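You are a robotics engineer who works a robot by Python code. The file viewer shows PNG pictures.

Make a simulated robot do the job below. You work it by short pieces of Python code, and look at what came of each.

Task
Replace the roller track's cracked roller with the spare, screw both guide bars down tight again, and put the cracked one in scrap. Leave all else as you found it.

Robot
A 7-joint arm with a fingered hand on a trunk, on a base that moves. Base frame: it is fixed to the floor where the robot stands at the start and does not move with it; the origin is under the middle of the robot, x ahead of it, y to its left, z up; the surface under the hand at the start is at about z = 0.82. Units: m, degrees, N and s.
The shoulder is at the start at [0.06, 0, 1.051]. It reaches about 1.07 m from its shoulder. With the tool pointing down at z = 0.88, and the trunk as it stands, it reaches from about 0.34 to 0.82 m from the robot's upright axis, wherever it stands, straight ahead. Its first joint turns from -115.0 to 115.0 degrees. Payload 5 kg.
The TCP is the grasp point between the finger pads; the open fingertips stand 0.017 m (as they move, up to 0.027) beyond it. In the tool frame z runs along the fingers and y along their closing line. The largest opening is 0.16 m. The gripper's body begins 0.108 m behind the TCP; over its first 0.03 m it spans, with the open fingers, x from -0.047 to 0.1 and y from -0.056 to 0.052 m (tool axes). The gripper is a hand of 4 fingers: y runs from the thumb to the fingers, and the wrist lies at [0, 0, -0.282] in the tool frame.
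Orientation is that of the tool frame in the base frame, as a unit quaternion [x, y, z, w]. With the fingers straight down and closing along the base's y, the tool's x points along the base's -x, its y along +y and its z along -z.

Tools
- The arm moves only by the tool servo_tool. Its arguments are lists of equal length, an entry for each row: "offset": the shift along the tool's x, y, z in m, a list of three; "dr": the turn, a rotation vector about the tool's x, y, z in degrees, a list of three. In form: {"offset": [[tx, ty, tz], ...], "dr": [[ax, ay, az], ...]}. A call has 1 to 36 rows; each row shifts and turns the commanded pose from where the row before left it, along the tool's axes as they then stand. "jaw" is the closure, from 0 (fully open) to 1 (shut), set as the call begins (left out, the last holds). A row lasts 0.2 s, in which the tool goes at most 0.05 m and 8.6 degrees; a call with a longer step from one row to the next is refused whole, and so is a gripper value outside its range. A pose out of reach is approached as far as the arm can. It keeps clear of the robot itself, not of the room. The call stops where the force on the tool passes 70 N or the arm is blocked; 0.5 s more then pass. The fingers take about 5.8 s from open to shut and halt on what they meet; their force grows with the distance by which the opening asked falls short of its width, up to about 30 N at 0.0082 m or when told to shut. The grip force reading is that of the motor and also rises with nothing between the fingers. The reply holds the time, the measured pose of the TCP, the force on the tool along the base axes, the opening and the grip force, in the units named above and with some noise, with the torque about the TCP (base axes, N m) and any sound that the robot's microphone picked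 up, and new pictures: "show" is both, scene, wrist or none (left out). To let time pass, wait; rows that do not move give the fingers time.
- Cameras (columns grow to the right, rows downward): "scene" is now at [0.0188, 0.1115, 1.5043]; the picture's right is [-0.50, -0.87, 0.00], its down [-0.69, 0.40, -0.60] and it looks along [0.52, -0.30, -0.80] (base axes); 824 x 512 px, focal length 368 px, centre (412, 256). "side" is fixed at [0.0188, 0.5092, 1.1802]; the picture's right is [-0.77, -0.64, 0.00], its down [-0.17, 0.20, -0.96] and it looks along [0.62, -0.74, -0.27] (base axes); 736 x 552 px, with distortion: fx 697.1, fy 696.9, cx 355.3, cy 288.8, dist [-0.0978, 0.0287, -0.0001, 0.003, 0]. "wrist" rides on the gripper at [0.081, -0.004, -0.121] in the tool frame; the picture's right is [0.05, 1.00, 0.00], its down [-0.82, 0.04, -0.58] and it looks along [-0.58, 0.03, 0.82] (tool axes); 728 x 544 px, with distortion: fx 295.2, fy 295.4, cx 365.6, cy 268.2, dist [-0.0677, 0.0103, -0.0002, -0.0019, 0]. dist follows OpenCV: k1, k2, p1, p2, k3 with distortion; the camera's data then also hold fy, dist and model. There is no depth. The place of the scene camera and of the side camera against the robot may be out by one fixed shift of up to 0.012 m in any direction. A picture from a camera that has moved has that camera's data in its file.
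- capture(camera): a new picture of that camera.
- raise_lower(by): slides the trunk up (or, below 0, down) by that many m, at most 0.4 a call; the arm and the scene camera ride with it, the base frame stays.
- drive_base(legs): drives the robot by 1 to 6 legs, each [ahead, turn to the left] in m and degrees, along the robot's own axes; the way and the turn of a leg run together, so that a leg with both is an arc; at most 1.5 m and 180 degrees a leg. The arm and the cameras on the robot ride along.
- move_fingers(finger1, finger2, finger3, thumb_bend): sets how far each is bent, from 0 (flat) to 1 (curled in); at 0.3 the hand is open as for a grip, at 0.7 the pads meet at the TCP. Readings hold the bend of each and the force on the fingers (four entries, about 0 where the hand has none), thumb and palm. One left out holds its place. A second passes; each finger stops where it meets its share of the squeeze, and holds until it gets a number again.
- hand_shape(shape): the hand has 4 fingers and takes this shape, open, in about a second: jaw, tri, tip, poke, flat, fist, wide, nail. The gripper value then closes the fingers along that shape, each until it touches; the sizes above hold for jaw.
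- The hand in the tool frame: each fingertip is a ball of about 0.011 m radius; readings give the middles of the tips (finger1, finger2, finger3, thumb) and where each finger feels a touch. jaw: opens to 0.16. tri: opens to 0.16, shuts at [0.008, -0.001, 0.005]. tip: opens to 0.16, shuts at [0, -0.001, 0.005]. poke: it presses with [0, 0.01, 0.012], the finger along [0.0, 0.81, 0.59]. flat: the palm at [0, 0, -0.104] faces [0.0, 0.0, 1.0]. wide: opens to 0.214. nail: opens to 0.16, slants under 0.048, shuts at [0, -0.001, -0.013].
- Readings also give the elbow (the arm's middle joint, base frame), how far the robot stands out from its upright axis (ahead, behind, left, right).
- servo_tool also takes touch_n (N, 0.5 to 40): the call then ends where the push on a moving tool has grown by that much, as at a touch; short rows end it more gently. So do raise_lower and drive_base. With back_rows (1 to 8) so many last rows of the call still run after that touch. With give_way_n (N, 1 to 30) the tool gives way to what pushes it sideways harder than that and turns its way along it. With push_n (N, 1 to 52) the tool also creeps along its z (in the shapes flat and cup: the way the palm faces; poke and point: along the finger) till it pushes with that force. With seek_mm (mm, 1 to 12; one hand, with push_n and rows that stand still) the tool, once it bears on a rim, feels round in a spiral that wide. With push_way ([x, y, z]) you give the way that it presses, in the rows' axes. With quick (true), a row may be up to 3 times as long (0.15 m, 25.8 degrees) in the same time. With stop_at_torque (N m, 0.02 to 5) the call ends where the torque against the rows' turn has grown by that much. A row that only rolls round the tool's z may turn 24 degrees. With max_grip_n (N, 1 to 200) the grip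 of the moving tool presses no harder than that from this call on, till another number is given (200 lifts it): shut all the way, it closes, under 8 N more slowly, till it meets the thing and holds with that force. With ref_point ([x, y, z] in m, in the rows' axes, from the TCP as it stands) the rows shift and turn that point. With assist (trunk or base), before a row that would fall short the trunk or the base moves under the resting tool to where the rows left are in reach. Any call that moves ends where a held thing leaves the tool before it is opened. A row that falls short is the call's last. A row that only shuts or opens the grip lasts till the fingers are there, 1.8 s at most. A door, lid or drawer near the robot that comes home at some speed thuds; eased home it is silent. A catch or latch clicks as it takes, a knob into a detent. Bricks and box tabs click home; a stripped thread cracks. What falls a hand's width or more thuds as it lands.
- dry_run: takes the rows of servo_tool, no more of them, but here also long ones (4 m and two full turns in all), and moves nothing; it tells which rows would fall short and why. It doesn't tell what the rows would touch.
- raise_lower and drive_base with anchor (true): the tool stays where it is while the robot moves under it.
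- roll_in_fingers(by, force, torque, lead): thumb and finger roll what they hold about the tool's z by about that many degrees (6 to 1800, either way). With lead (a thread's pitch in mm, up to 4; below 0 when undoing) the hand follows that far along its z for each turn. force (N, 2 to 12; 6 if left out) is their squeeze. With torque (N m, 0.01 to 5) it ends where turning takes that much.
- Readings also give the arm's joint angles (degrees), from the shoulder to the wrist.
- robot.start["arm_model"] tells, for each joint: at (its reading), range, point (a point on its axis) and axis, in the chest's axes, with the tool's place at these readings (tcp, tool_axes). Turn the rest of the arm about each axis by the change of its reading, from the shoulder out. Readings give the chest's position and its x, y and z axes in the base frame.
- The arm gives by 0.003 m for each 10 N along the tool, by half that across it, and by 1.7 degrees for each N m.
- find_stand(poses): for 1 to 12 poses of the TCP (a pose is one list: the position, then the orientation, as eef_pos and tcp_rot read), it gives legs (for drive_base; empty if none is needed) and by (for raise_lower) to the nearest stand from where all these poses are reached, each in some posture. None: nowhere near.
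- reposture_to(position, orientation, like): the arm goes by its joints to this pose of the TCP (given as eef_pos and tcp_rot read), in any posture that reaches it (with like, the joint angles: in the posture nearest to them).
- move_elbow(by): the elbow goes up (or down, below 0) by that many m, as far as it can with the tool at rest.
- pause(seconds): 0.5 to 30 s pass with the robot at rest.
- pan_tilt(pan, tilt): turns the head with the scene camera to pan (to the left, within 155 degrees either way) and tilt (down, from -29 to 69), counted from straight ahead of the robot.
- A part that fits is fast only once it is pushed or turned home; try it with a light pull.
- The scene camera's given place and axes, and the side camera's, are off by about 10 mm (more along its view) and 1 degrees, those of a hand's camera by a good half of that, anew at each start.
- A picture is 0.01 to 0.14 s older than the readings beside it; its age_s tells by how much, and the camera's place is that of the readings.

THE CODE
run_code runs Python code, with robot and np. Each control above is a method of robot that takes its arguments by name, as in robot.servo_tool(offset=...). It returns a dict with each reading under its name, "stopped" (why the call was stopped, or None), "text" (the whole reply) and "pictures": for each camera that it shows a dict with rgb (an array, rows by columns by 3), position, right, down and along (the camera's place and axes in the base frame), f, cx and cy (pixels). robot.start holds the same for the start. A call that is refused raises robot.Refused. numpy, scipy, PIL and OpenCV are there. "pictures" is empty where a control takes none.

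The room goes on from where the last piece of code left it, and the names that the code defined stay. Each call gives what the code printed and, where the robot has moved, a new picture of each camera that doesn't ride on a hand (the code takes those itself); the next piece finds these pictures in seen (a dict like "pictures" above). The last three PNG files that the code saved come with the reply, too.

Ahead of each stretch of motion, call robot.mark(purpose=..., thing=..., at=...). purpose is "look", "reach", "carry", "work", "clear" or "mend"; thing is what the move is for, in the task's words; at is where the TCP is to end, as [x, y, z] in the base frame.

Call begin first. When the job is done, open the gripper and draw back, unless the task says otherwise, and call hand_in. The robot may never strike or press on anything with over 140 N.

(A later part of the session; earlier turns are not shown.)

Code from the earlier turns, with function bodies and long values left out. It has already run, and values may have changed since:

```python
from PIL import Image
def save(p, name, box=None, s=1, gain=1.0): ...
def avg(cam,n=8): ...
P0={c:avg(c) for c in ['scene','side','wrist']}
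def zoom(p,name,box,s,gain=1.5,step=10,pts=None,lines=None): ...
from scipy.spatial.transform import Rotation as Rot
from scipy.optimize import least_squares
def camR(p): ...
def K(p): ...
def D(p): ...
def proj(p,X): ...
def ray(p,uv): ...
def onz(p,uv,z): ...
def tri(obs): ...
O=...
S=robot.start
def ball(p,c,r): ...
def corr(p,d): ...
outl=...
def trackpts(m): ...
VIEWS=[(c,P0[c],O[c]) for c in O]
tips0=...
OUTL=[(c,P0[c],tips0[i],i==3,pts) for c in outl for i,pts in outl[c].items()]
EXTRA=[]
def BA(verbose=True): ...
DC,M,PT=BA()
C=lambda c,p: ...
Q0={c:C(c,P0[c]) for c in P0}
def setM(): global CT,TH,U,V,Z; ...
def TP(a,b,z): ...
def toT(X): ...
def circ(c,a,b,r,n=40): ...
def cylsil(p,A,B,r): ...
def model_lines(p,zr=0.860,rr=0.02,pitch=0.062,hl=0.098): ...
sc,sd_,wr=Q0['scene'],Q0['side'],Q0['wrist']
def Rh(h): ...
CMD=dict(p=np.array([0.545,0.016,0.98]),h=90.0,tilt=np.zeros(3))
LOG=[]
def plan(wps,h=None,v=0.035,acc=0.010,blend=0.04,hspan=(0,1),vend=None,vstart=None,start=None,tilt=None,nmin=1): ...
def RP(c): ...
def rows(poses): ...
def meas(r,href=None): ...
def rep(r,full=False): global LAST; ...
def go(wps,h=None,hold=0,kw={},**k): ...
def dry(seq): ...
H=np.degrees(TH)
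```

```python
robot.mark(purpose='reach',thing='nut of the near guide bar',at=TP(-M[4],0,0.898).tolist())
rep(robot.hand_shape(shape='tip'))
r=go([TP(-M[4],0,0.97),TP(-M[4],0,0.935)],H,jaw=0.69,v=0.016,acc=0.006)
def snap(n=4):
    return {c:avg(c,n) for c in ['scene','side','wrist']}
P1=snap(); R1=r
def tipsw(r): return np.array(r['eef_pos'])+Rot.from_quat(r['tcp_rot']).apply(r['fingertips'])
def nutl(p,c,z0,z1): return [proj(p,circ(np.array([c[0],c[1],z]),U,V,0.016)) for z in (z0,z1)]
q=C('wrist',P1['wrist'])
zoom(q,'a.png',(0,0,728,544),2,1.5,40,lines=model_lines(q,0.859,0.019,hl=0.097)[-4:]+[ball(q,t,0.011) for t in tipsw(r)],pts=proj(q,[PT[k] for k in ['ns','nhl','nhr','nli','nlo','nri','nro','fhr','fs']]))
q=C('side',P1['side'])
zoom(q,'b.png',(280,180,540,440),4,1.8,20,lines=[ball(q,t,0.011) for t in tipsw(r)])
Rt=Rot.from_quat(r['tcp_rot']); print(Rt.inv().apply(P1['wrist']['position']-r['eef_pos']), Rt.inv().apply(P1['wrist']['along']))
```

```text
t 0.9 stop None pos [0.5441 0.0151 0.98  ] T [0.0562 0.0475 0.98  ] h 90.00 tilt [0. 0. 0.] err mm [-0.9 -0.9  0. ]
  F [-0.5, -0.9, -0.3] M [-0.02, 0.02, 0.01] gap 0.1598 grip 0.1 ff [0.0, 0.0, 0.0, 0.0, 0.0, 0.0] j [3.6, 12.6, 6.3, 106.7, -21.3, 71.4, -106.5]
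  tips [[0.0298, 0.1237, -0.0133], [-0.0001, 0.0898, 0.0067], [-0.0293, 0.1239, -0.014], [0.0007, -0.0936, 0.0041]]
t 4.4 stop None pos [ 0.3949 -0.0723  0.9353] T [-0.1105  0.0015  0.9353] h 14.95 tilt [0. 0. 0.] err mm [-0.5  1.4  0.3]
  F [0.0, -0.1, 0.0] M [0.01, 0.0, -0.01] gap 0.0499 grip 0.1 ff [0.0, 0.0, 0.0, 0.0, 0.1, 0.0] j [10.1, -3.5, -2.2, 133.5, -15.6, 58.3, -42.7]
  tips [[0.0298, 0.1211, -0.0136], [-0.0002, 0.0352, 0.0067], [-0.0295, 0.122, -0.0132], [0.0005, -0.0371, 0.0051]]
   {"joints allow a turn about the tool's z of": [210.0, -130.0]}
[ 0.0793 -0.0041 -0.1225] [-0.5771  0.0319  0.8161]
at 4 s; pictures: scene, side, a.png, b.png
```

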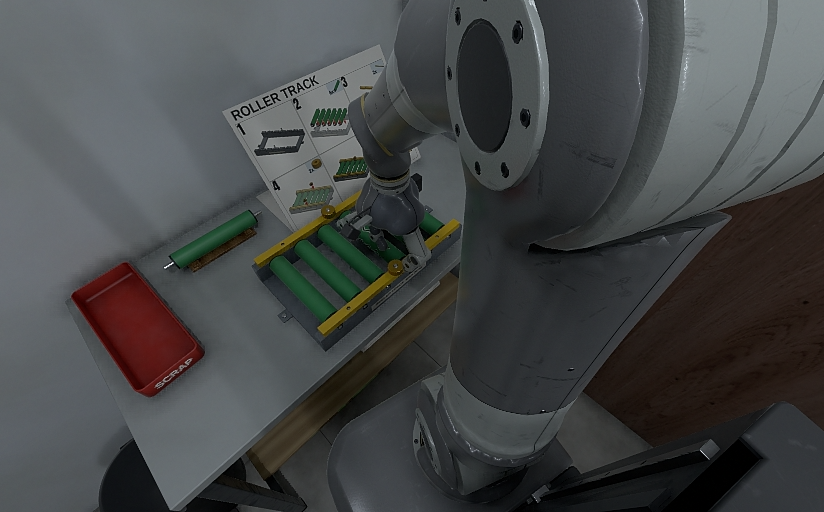

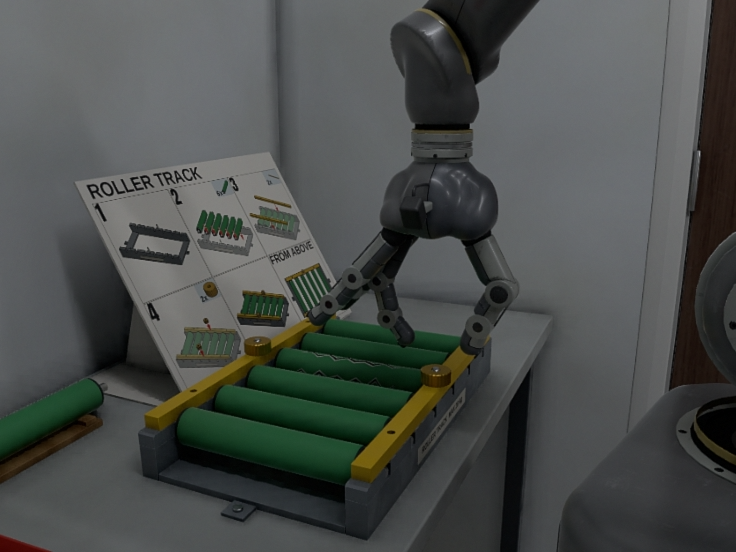

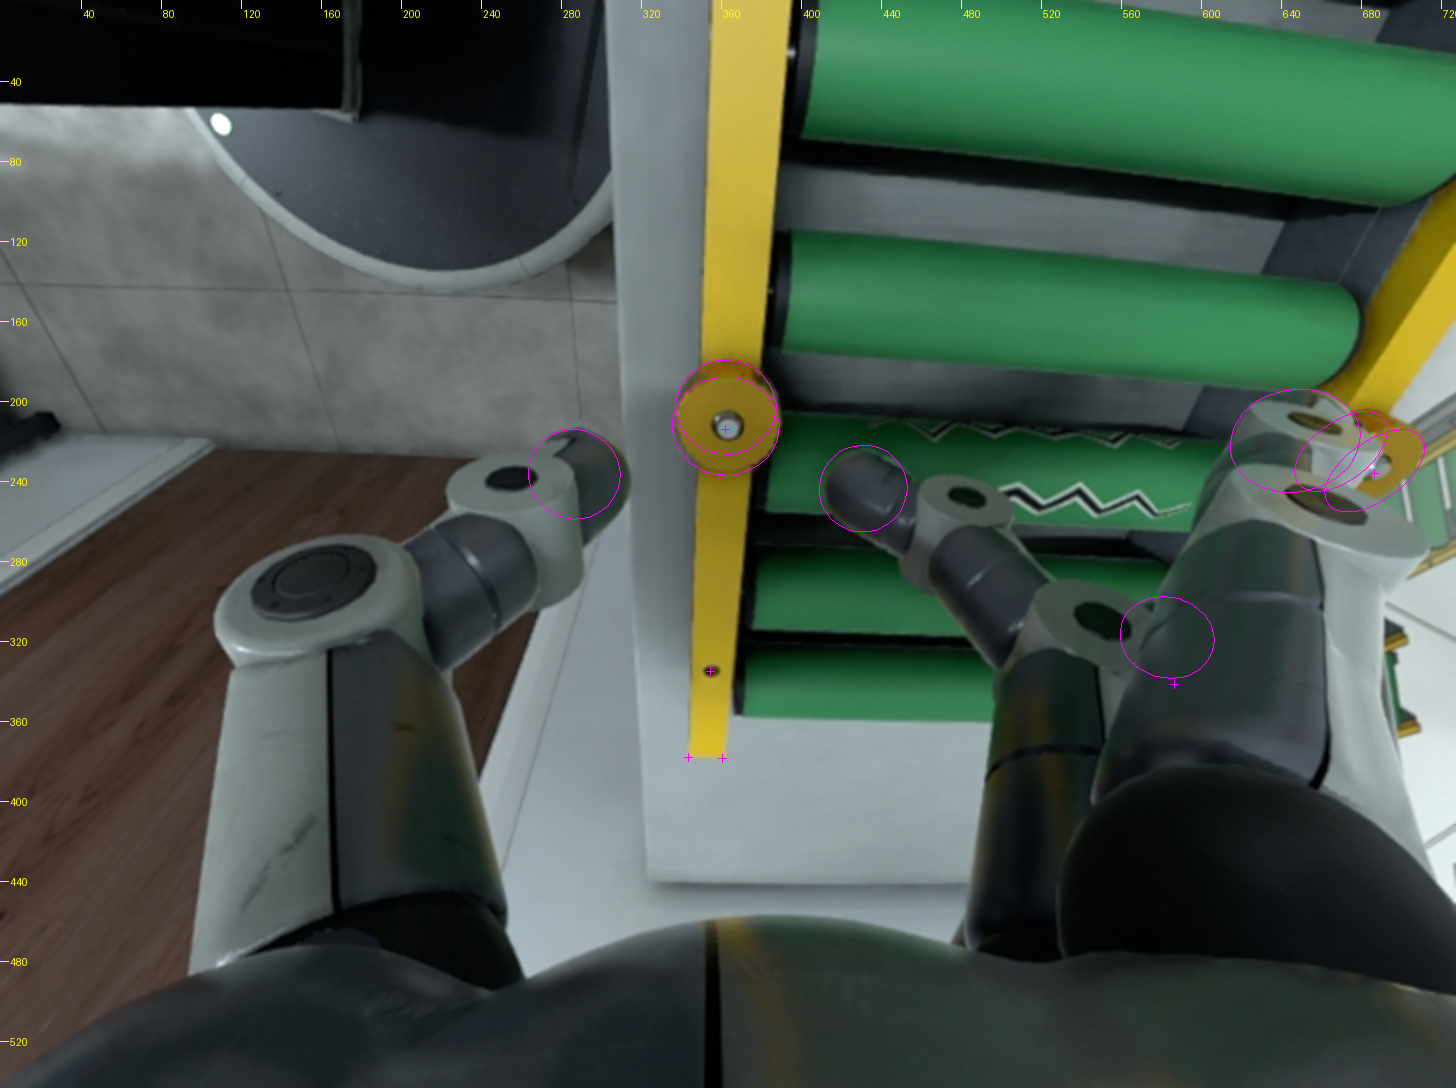

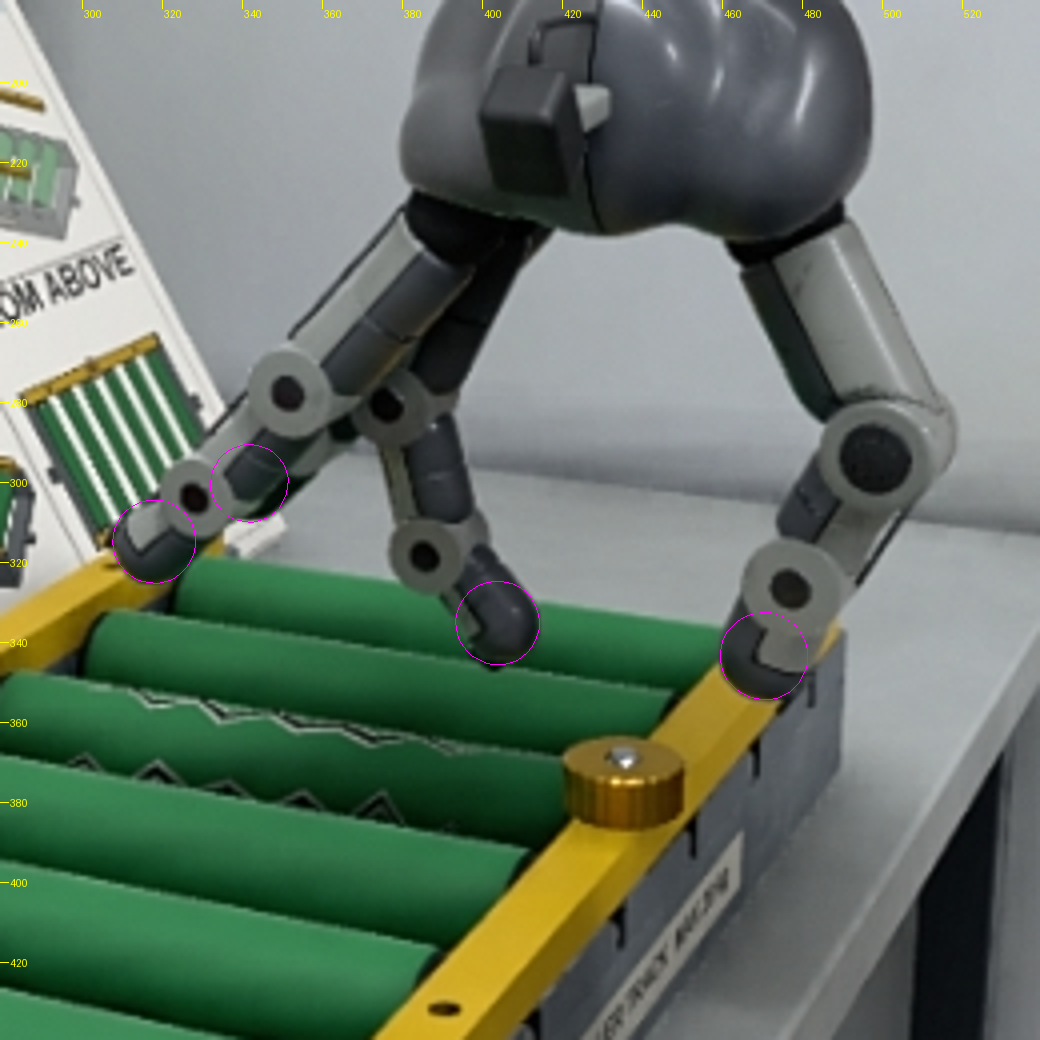

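```python
print(R1['text'])
zoom(P1['wrist'],'a.png',(250,170,470,270),6,1.5,10)
zoom(P1['wrist'],'b.png',(320,310,400,390),10,1.5,10)
zoom(P1['scene'],'c.png',(380,195,475,290),10,1.8,10)
```

```text
t: 4.4
eef_pos: [0.3949, -0.0723, 0.9353]
tcp_rot: [0.609, 0.793, 0.0, 0.0]
wrist_force: [0.0, -0.1, 0.0]
moment: [0.01, 0.0, -0.01]
finger_gap: 0.0499
grasp_force: 0.1
shape: tip
bend: [0.02, 0.58, 0.02, 0.57]
finger forces: [0.0, 0.0, 0.0, 0.0, 0.1, 0.0]
fingertips: [[0.0298, 0.1211, -0.0136], [-0.0002, 0.0352, 0.0067], [-0.0295, 0.122, -0.0132], [0.0005, -0.0371, 0.0051]]
joint angles: [10.1, -3.5, -2.2, 133.5, -15.6, 58.3, -42.7]
elbow: [0.0753, -0.0058, 1.4363]
joints allow a turn about the tool's z of: [210.0, -130.0]
trunk travel left (down, up): [-0.66, 0.33]
robot x, y, heading: [0.0032, 0.0025, -0.0]
stands out: [0.539, 0.302, 0.345, 0.345]
chest position: [-0.0009, -0.0002, 1.051]
chest axes: [[1.0, 0.0, 0.0001], [0.0, 1.0, -0.0001], [-0.0001, 0.0001, 1.0]]
head pan, tilt: [-29.8, 52.8]
at 4 s; pictures: a.png, b.png, c.png
```

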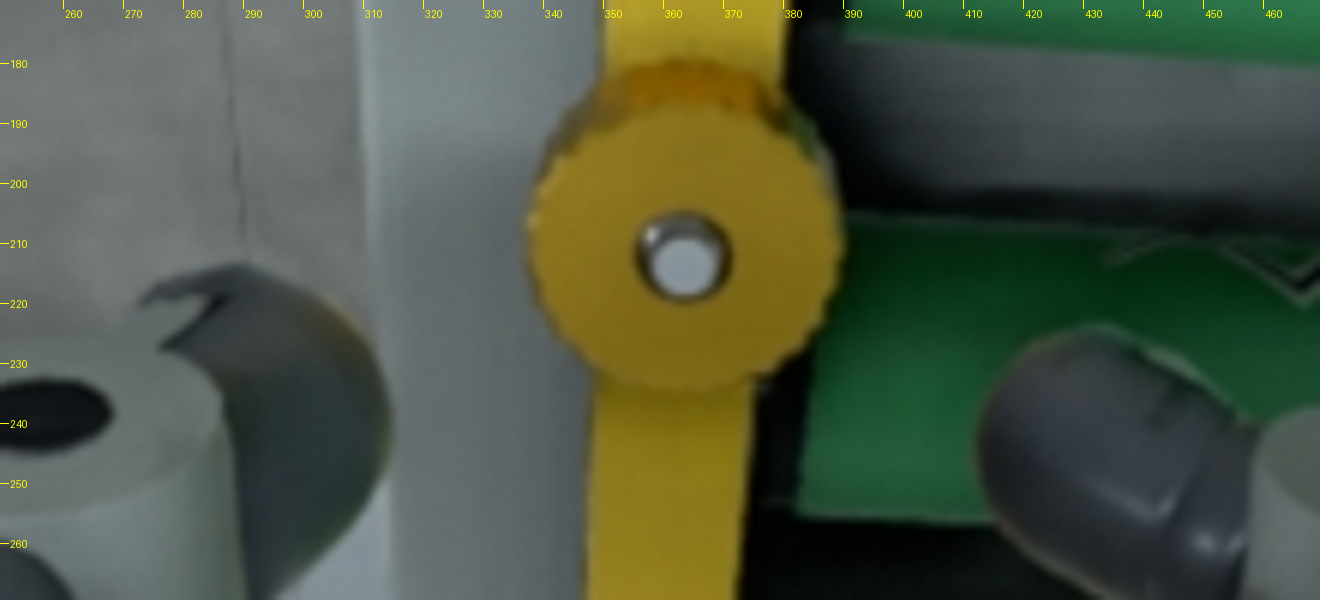

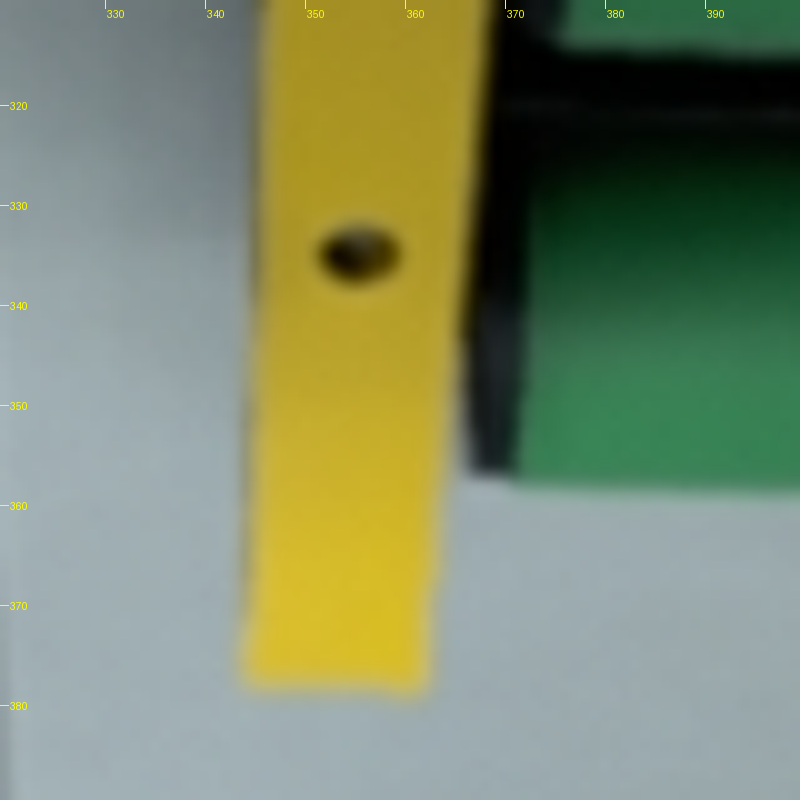

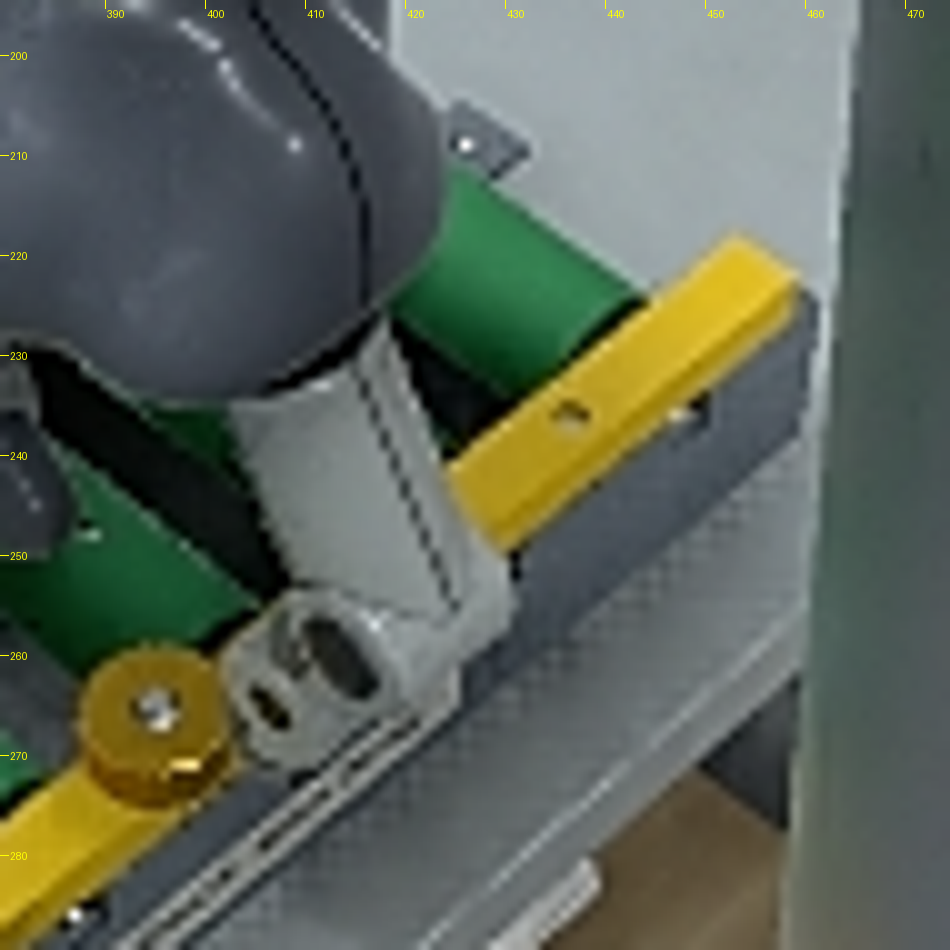

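```python
VIEWS+=[('wrist',P1['wrist'],dict(ns=(363.6,213.6),nhr=(355.4,335.0),nro=(343.4,378.5),nri=(362.1,379.2),k1=(254.8,238.5),k2=(482.2,247.8),k3=(155.5,287),k4=(656.8,210.3),k5=(662,250.5))),
 ('scene',P1['scene'],dict(ns=(395.1,265.4),nhr=(436.5,236.1),nri=(453.4,217.5),nro=(459.6,222.0),k1=(406.4,265.3),k3=(413.5,260.3))),
 ('side',P1['side'],dict(k1=(477,326.6),k2=(385.4,318.5),k3=(498,294),k4=(327.8,303.6),k5=(351.4,277.8)))]
t1=tipsw(R1)
OUTL+=[('wrist',P1['wrist'],t1[1],False,[(412,243),(414,234),(420,227),(414.5,254),(420,261)]),('wrist',P1['wrist'],t1[3],True,[(315,240),(312.5,229),(305,220),(312.5,250)]),
 ('side',P1['side'],t1[1],False,[(414,335),(411,342.5),(404,345.7)]),('side',P1['side'],t1[3],True,[(459.3,343),(462,350.5),(470,354.5)]),('side',P1['side'],t1[0],False,[(307.8,315),(311,322.5),(318,325)])]
DC,M,PT=BA(); setM(); H=np.degrees(TH)
print(PT['ns'],PT['fs'],PT['cnb']); print([toT(t) for t in t1])
```

```text
side {'fro': (1.2, -0.1), 'j2': (-0.5, -0.9)}
scene {'c1': (1.2, -1.2), 'c2': (-1.3, 0.8)}
wrist {}
wrist {'nri': (-0.8, -0.3)}
scene {}
side {}
wrist tip [ 0.3  0.7  0.7  0.5  0.  -0.2]
wrist tip [ 0.5  0.6  0.2 -0.3 -0.5]
wrist tip [ 0.9  0.6 -0.  -1.1]
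wrist tip [-0.   0.2  0.5  0.4]
side tip [ 0.5 -0.1 -0.2]
side tip [ 0.1 -0.9]
side tip [-0.1 -0.8]
side tip [ 0.7 -0.4  0.5]
wrist tip [-0.7 -0.5 -0.5 -0.5 -0. ]
wrist tip [ 0.7  0.  -0.7  1. ]
side tip [-0.5 -0.3  0.3]
side tip [-0.8 -0.8 -1.1]
side tip [ 0.   0.2 -0.1]
{'scene': array([ 0.0019,  0.0121,  0.0028, -0.0052,  0.0064,  0.0108]), 'side': array([ 0.0004,  0.0025,  0.0114, -0.0051,  0.0048,  0.0099]), 'wrist': array([-0.0002,  0.0034,  0.0027, -0.0075,  0.0074, -0.0035])} 
m [ 0.502  -0.0452  0.2576  0.8814  0.1102  0.1237  0.1895  0.0177  0.0138  0.8957 -0.956 ] 
sd [0.0004 0.0004 0.0024 0.0005 0.0003 0.0005 0.0006 0.0004 0.0004 0.0006 0.    ] [0.0108 0.0125] yaw 14.760138652466923
[ 0.3955 -0.0733  0.8957] [ 0.6085 -0.0171  0.8957] [0.3359 0.1166 0.8186]
[array([0.0105, 0.0313, 0.9489]), array([-0.0753,  0.001 ,  0.9286]), array([ 0.0116, -0.028 ,  0.9485]), array([-0.1476,  0.0015,  0.9302])]
at 4 s; pictures: none, as the robot has not moved
```

```python
CMD['p']=np.array(R1['eef_pos'])
r=go([TP(-M[4],0.0002,0.896)],v=0.012,acc=0.005)
P2=snap(); R2=r
robot.mark(purpose='work',thing='nut of the near guide bar',at=TP(-M[4],0,0.91).tolist())
r=rep(robot.roll_in_fingers(by=-360,force=8,lead=-1.25),True)
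P3=snap(); R3=r
def sheet(name,items,box,s,gain=1.6,step=10):
    ims=[]
    for it in items:
        p,L=(it if isinstance(it,tuple) else (it,None))
        zoom(p,'/tmp/_t.bmp',box,s,gain,step,lines=L); ims.append(np.array(Image.open('/tmp/_t.bmp')))
    Image.fromarray(np.concatenate(ims,axis=1 if (box[2]-box[0])<1.3*(box[3]-box[1]) else 0)).save(name)
sheet('a.png',[P2['side'],P3['side']],(380,335,500,410),8)
sheet('b.png',[P2['wrist'],P3['wrist']],(250,180,480,300),5)
```

```text
t 5.9 stop None pos [ 0.3958 -0.0742  0.8966] T [-0.1101 -0.001   0.8966] h 15.02 tilt [0. 0. 0.] err mm [ 0.3 -1.1  0.6]
  F [-0.4, -0.2, 0.7] M [0.0, 0.03, 0.01] gap 0.0499 grip 0.0 ff [0.0, 0.1, 0.0, 0.1, 0.0, 0.0] j [10.2, 0.8, -2.4, 135.9, -13.1, 50.3, -40.9]
  tips [[0.0298, 0.1211, -0.0136], [-0.0002, 0.0352, 0.0067], [-0.0295, 0.122, -0.0132], [0.0005, -0.0371, 0.0051]]
   {"joints allow a turn about the tool's z of": [210.0, -130.0]}
t: 95.2
eef_pos: [0.3941, -0.0703, 0.8977]
tcp_rot: [0.843, 0.537, 0.002, 0.017]
wrist_force: [0.1, -0.3, -0.4]
mean force: [0.19, 0.03, -0.17]
moment: [0.05, -0.04, 0.0]
finger_gap: 0.1321
grasp_force: 0.2
shape: tip
bend: [0.01, 0.37, 0.02, 0.37]
finger forces: [0.0, 0.0, 0.0, 0.1, 0.1, 0.1]
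fingertips: [[0.03, 0.1251, -0.0162], [-0.0007, 0.0767, 0.0062], [-0.0304, 0.1244, -0.0151], [-0.0005, -0.0794, 0.0039]]
joint angles: [7.2, -0.5, -3.7, 137.2, -14.8, 48.7, 2.7]
elbow: [0.0982, -0.0089, 1.4403]
trunk travel left (down, up): [-0.66, 0.33]
robot x, y, heading: [0.0032, 0.0025, -0.0]
stands out: [0.538, 0.302, 0.345, 0.345]
chest position: [-0.0008, -0.0003, 1.051]
chest axes: [[1.0, 0.0, 0.0], [0.0, 1.0, 0.0], [0.0, 0.0, 1.0]]
head pan, tilt: [-29.8, 52.8]
fingers rolled: -238.0
strokes: 9
stopped: it turns too hard, or the strokes slip, at about 0.66 N m
at 95 s; pictures: scene, side, a.png, b.png
```

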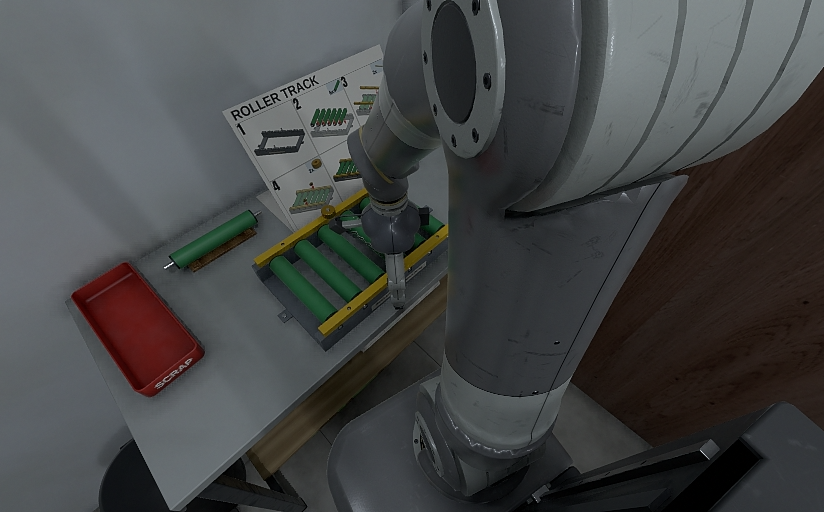

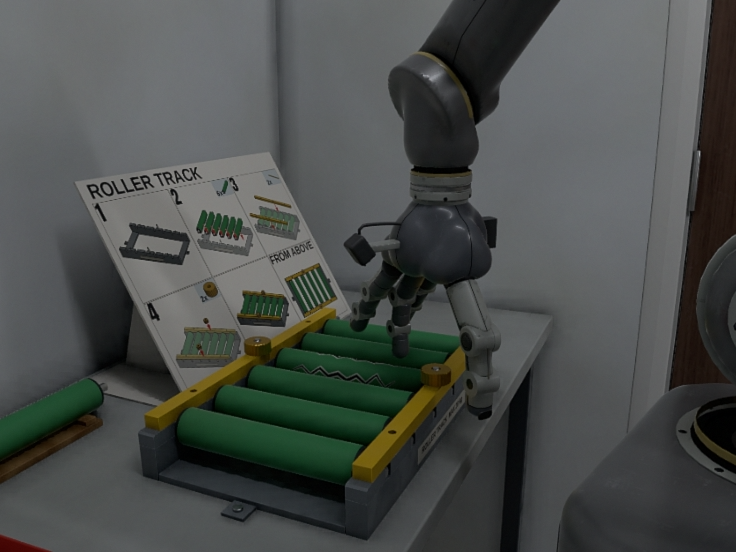

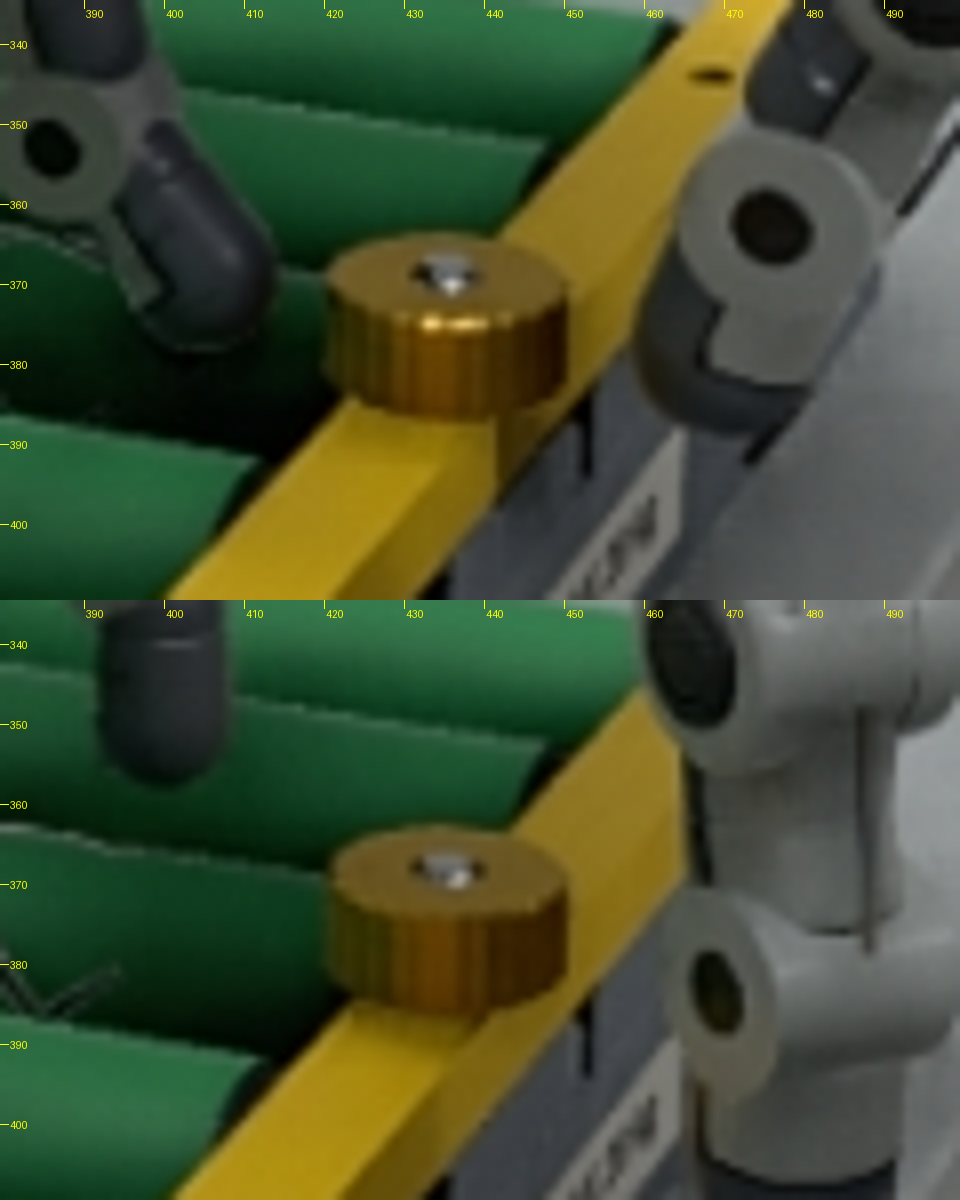

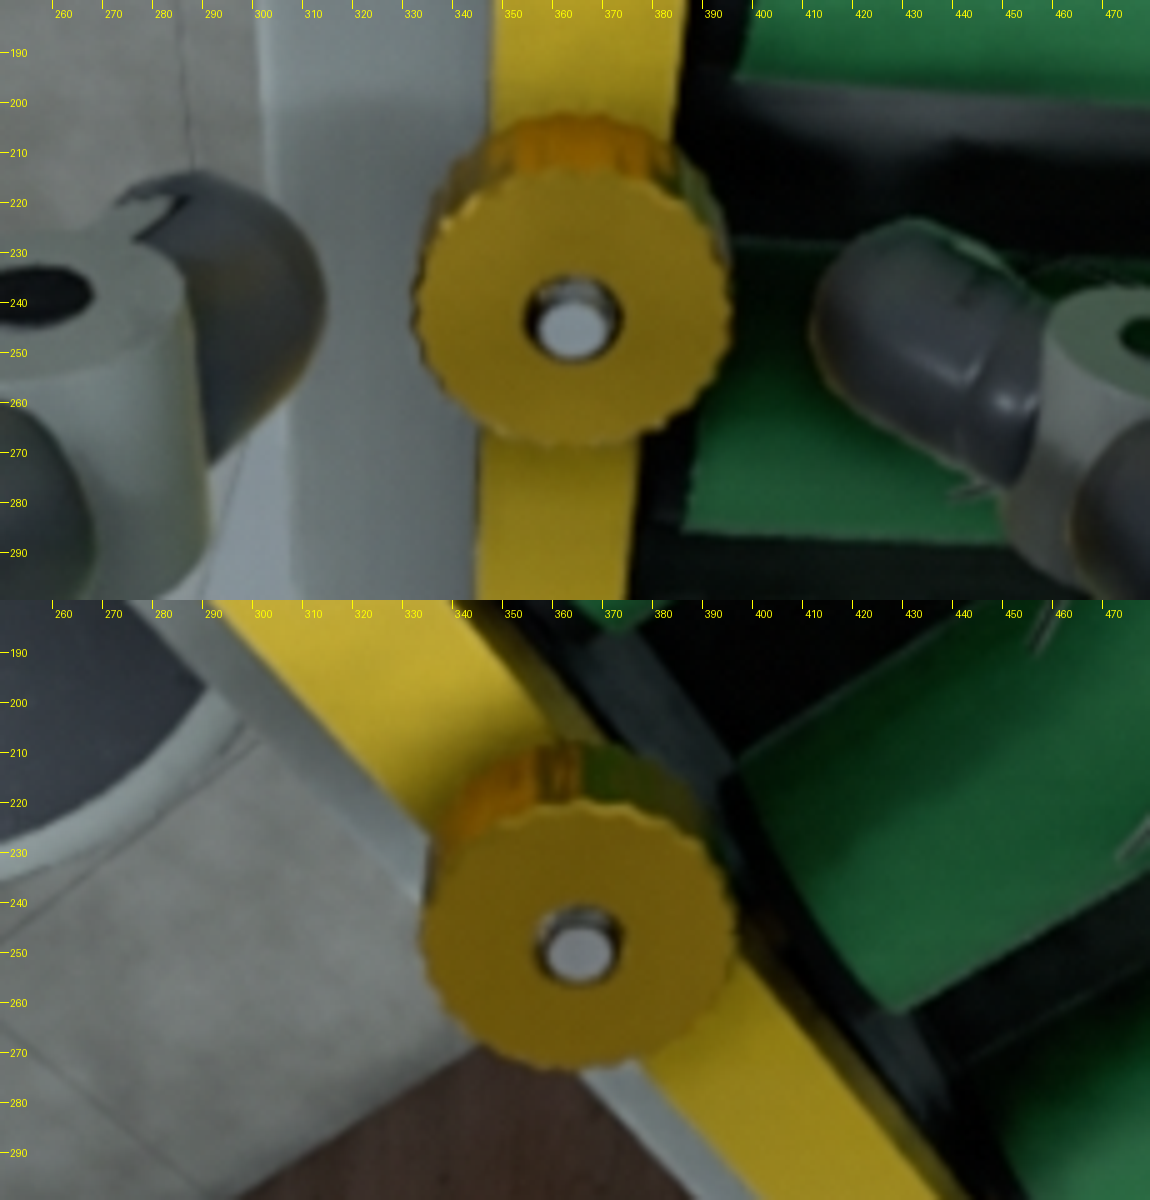

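```python
for r,P in [(S,P0),(R1,P1),(R2,P2),(R3,P3)]:
    Rt=Rot.from_quat(r['tcp_rot']); Rc=Rot.from_matrix(camR(P['wrist']))
    print(Rt.inv().apply(P['wrist']['position']-r['eef_pos']), np.degrees((Rt.inv()*Rc).as_rotvec()))
RCT=Rot.from_quat([(Rot.from_quat(r['tcp_rot']).inv()*Rot.from_matrix(camR(P['wrist']))).as_quat() for r,P in [(S,P0),(R1,P1),(R2,P2),(R3,P3)]]).mean()
PCT=np.array([0.0802,-0.0043,-0.1222])
def toolpose(pw):
    R=Rot.from_matrix(camR(pw))*RCT.inv(); return pw['position']-R.apply(PCT),R
def cmeas(pw=None):
    pw=pw or robot.capture(camera='wrist')['pictures']['wrist']
    p,R=toolpose(pw); return meas(dict(eef_pos=p,tcp_rot=R.as_quat()))
for P in (P0,P1,P2,P3): m=cmeas(P['wrist']); print(m,toT(m['p']))
for P,uv in ((P1,(363.6,213.6)),(P2,(364.3,245.3)),(P3,(365.3,250.0))): print(toT(onz(C('wrist',P['wrist']),uv,0.8957)))
q=C('wrist',P3['wrist'])
zoom(q,'a.png',(0,0,728,544),2,1.5,40,lines=[ball(q,t,0.011) for t in tipsw(R3)])
sheet('b.png',[(P['side'],nutl(C('side',P['side']),PT['ns'],0.8814,0.8954)) for P in (P1,P3)],(415,358,456,392),16)
```

```text
[ 0.0795 -0.0048 -0.1233] [-28.0921 -26.7797  84.0767]
[ 0.0793 -0.0041 -0.1225] [-28.2664 -26.6416  84.0589]
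[ 0.079  -0.0039 -0.1221] [-28.2789 -26.6218  84.0395]
[ 0.0808 -0.0025 -0.1224] [-28.1059 -26.8597  83.9973]
{'p': array([0.5447, 0.0143, 0.9811]), 'h': np.float64(89.94507258873227), 'tilt': array([-0.0814,  0.0264, -0.    ])} [0.0565 0.0467 0.9811]
{'p': array([ 0.3956, -0.073 ,  0.9356]), 'h': np.float64(14.970423942463283), 'tilt': array([ 0.0328, -0.0987,  0.    ])} [-0.11    0.0002  0.9356]
{'p': array([ 0.3968, -0.0751,  0.8965]), 'h': np.float64(15.065153616029043), 'tilt': array([ 0.0396, -0.1109,  0.    ])} [-0.1093 -0.0022  0.8965]
{'p': array([ 0.3956, -0.0705,  0.8979]), 'h': np.float64(-24.997410338852003), 'tilt': array([-1.4993, -1.0961, -0.0127])} [-0.1093  0.0027  0.8979]
[-0.1101 -0.0002  0.8957]
[-0.1093 -0.0009  0.8957]
[-0.1102  0.0003  0.8957]
at 95 s; pictures: a.png, b.png
```

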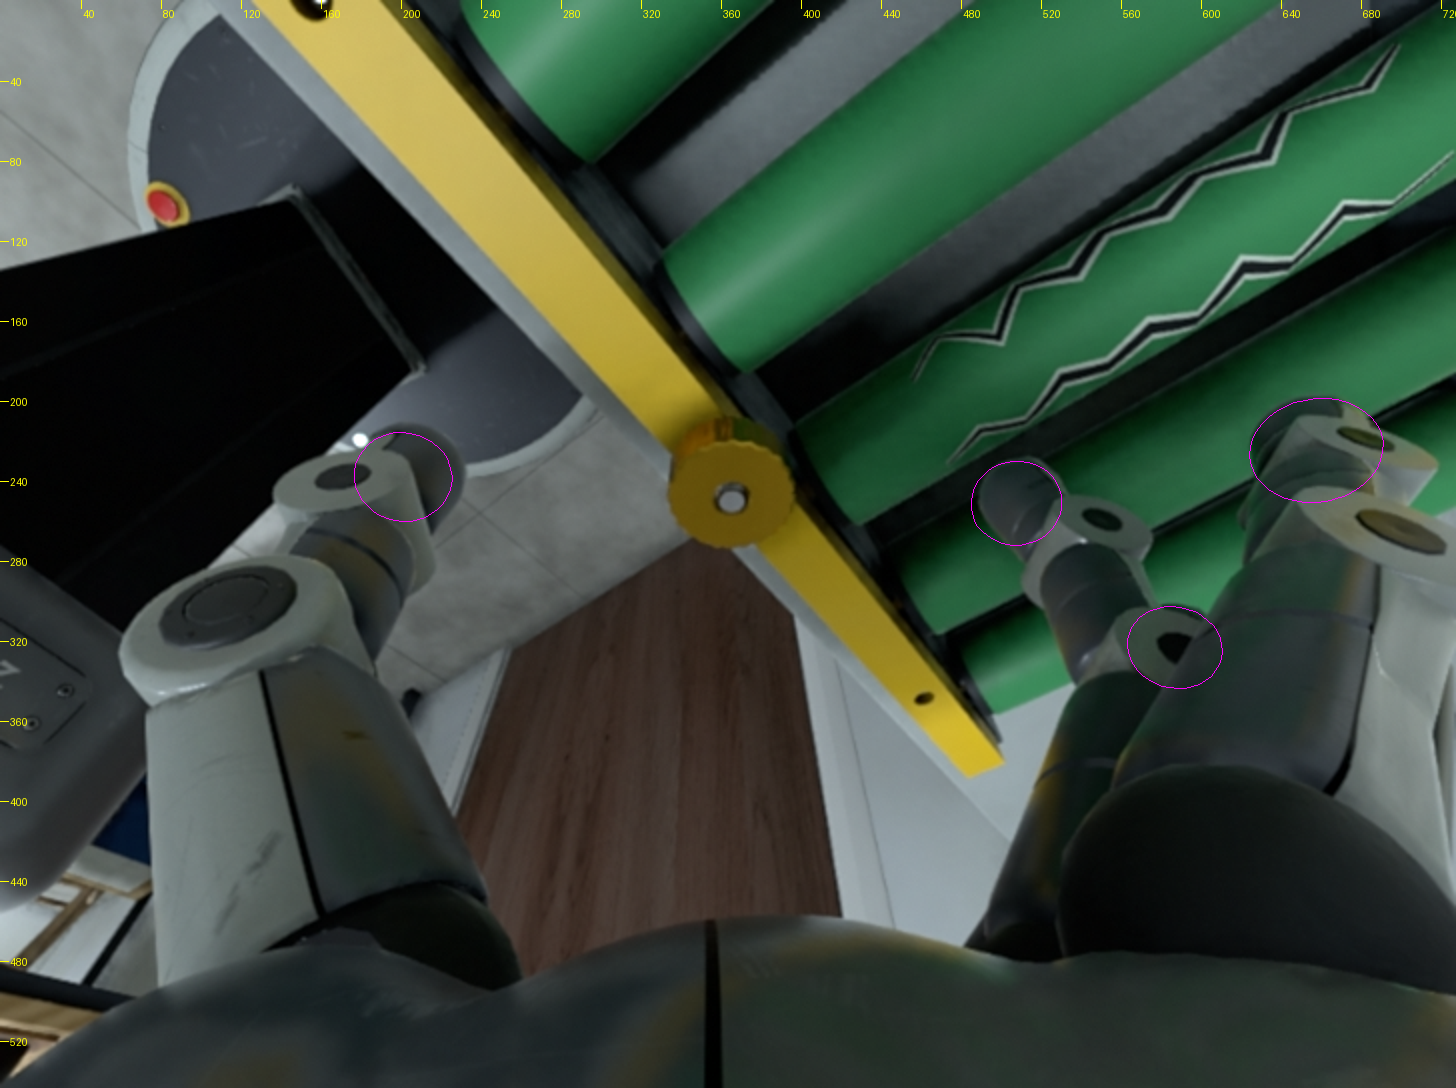

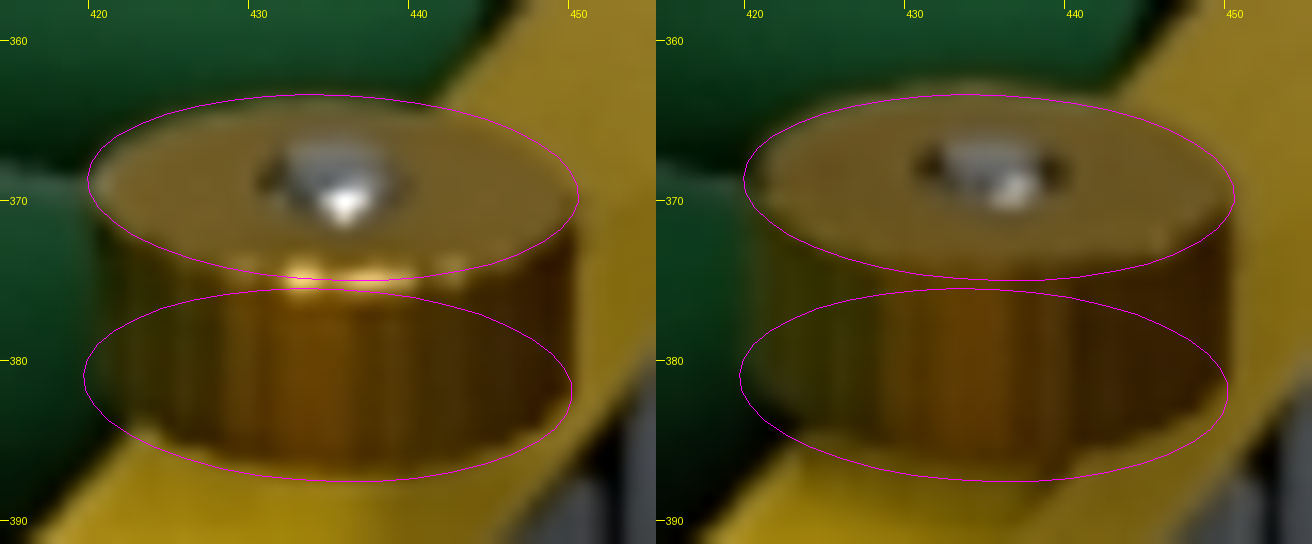

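```python
CMD.update(meas(R3)); CMD['p']=(CMD['p']+cmeas(P3['wrist'])['p'])/2
def spin(h,dz=0,dp=None,hold=0,vmax=23.5,pre=0,**kw):
    dh=h-CMD['h']; n=2
    while True:
        w=np.ones(n); w[0]=w[-1]=0.5
        if abs(dh)/w.sum()<=vmax: break
        n+=1
    f=np.r_[0,np.cumsum(w)/w.sum()]; d=dz*Z+(0 if dp is None else np.array(dp))
    poses=[dict(p=CMD['p']+d*x,h=CMD['h']+dh*x,tilt=CMD['tilt']) for x in f]
    off,dr=rows(poses); dr=[[0,0,a[2]] for a in dr]
    r=robot.servo_tool(offset=[[0,0,0]]*pre+off+[[0,0,0]]*hold,dr=[[0,0,0]]*pre+dr+[[0,0,0]]*hold,**kw)
    if r['stopped']:
        m=meas(r,href=CMD['h']+dh/2); x=np.clip((m['h']-CMD['h'])/dh,0,1); CMD.update(p=CMD['p']+d*x,h=m['h'])
    else: CMD.update(poses[-1])
    return rep(r)
def grip(jaw,n=1,**kw): return rep(robot.servo_tool(offset=[[0,0,0]]*n,dr=[[0,0,0]]*n,jaw=jaw,**kw))
robot.mark(purpose='mend',thing='nut of the near guide bar',at=TP(-M[4],0,0.901).tolist())
go([TP(-M[4],0,0.901)],-55,tilt=[0,0,0],jaw=0.72,nmin=12)
P4=snap(2); R4=LAST
zoom(P4['wrist'],'a.png',(250,180,480,300),5)
zoom(P4['side'],'b.png',(380,335,500,410),8)
print(cmeas(P4['wrist']))
```

```text
t 98.1 stop None pos [ 0.3949 -0.0726  0.9014] T [-0.1106  0.0008  0.9014] h -52.66 tilt [-0.25  0.04 -0.  ] err mm [-0.6  0.7  0.4]
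  F [1.6, 2.2, 0.5] M [0.03, -0.05, 1.04] gap 0.0482 grip 7.2 ff [0.0, 15.1, 0.0, 0.1, 11.9, 0.1] j [7.8, 0.3, -4.4, 135.6, -13.8, 51.3, 27.2]
  tips [[0.0291, 0.1239, -0.014], [0.0003, 0.0357, 0.0075], [-0.0301, 0.1229, -0.0138], [-0.0003, -0.038, 0.0047]]
   {'touch': [None, [-0.0062, 0.036, 0.0185], None, [0.0071, -0.0421, 0.019]], "joints allow a turn about the tool's z of": [140.0, -200.0]}
{'p': array([ 0.3966, -0.073 ,  0.9005]), 'h': np.float64(-52.69493204782026), 'tilt': array([-0.207 ,  0.0206, -0.0002])}
at 98 s; pictures: scene, side, a.png, b.png
```

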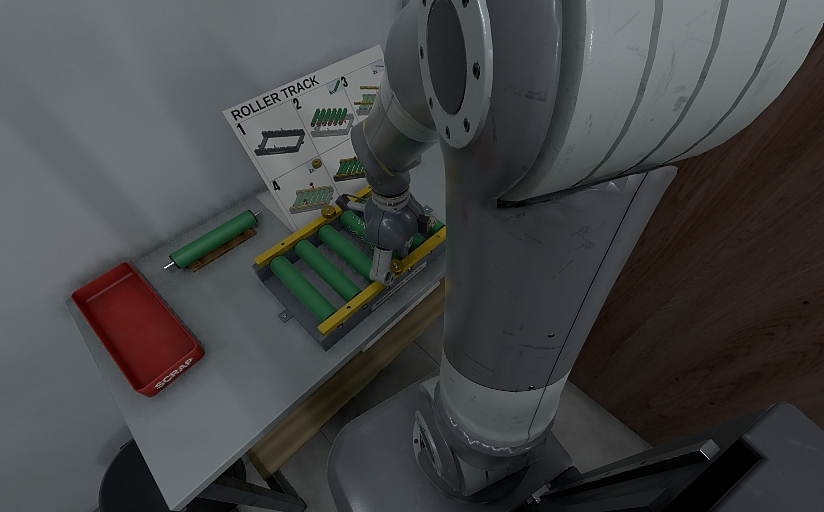

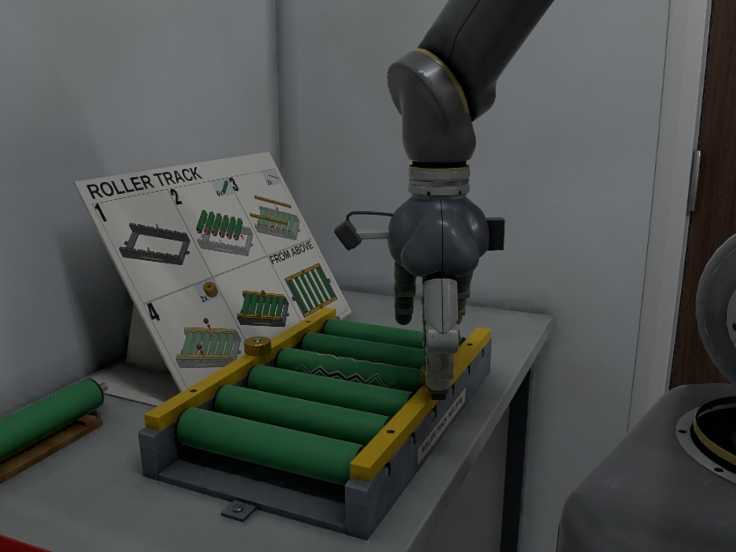

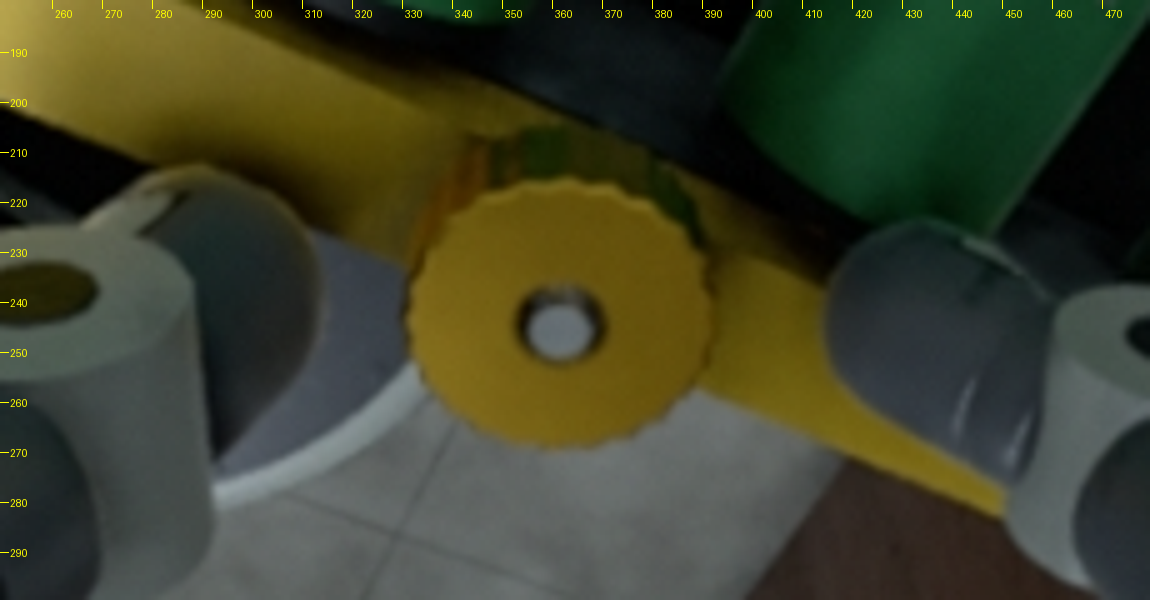

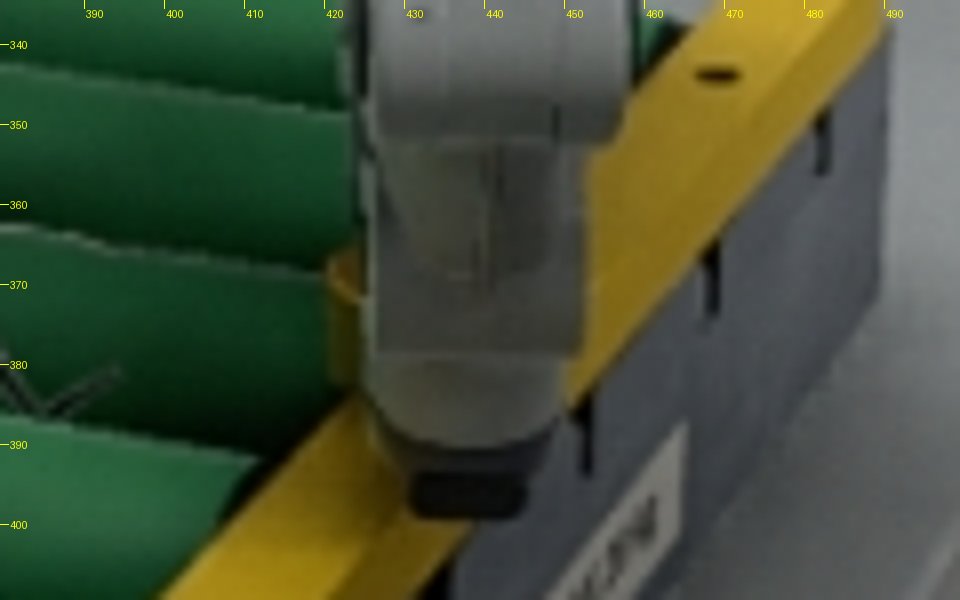

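```python
q=C('side',P4['side']); Rt=Rot.from_quat(R4['tcp_rot']); p=(np.array(R4['eef_pos'])+cmeas(P4['wrist'])['p'])/2
def ontool(q,uv,p,Rt,axis,val):
    o=Rt.inv().apply(q['position']-p); d=Rt.inv().apply(ray(q,uv)); return o+d*(val-o[axis])/d[axis]
for uv in [(431,399.2),(445.3,399.2),(438,393.3)]:
    for y in (-0.040,-0.043): print(uv,ontool(q,uv,p,Rt,1,y))
q=C('side',P1['side']); Rt=Rot.from_quat(R1['tcp_rot']); p=np.array(R1['eef_pos'])
L=[]
for z in (0.015,0.02,0.025): L.append(proj(q,p+Rt.apply([[0.007,-0.06,z],[0.007,0.06,z]])))
for y in (-0.05,-0.04,-0.03,0.03,0.04,0.05): L.append(proj(q,p+Rt.apply([[0.007,y,0.02],[0.007,y,0.03]])))
sheet('a.png',[q,(q,L)],(375,315,495,365),11,2.2)
zoom(P3['side'],'b.png',(450,380,510,430),14,2.5)
```

```text
(431, 399.2) [ 0.0062 -0.04    0.0214]
(431, 399.2) [ 0.0065 -0.043   0.02  ]
(445.3, 399.2) [-0.008  -0.04    0.0213]
(445.3, 399.2) [-0.0077 -0.043   0.0199]
(438, 393.3) [-0.0006 -0.04    0.0149]
(438, 393.3) [-0.0003 -0.043   0.0135]
at 98 s; pictures: a.png, b.png
```

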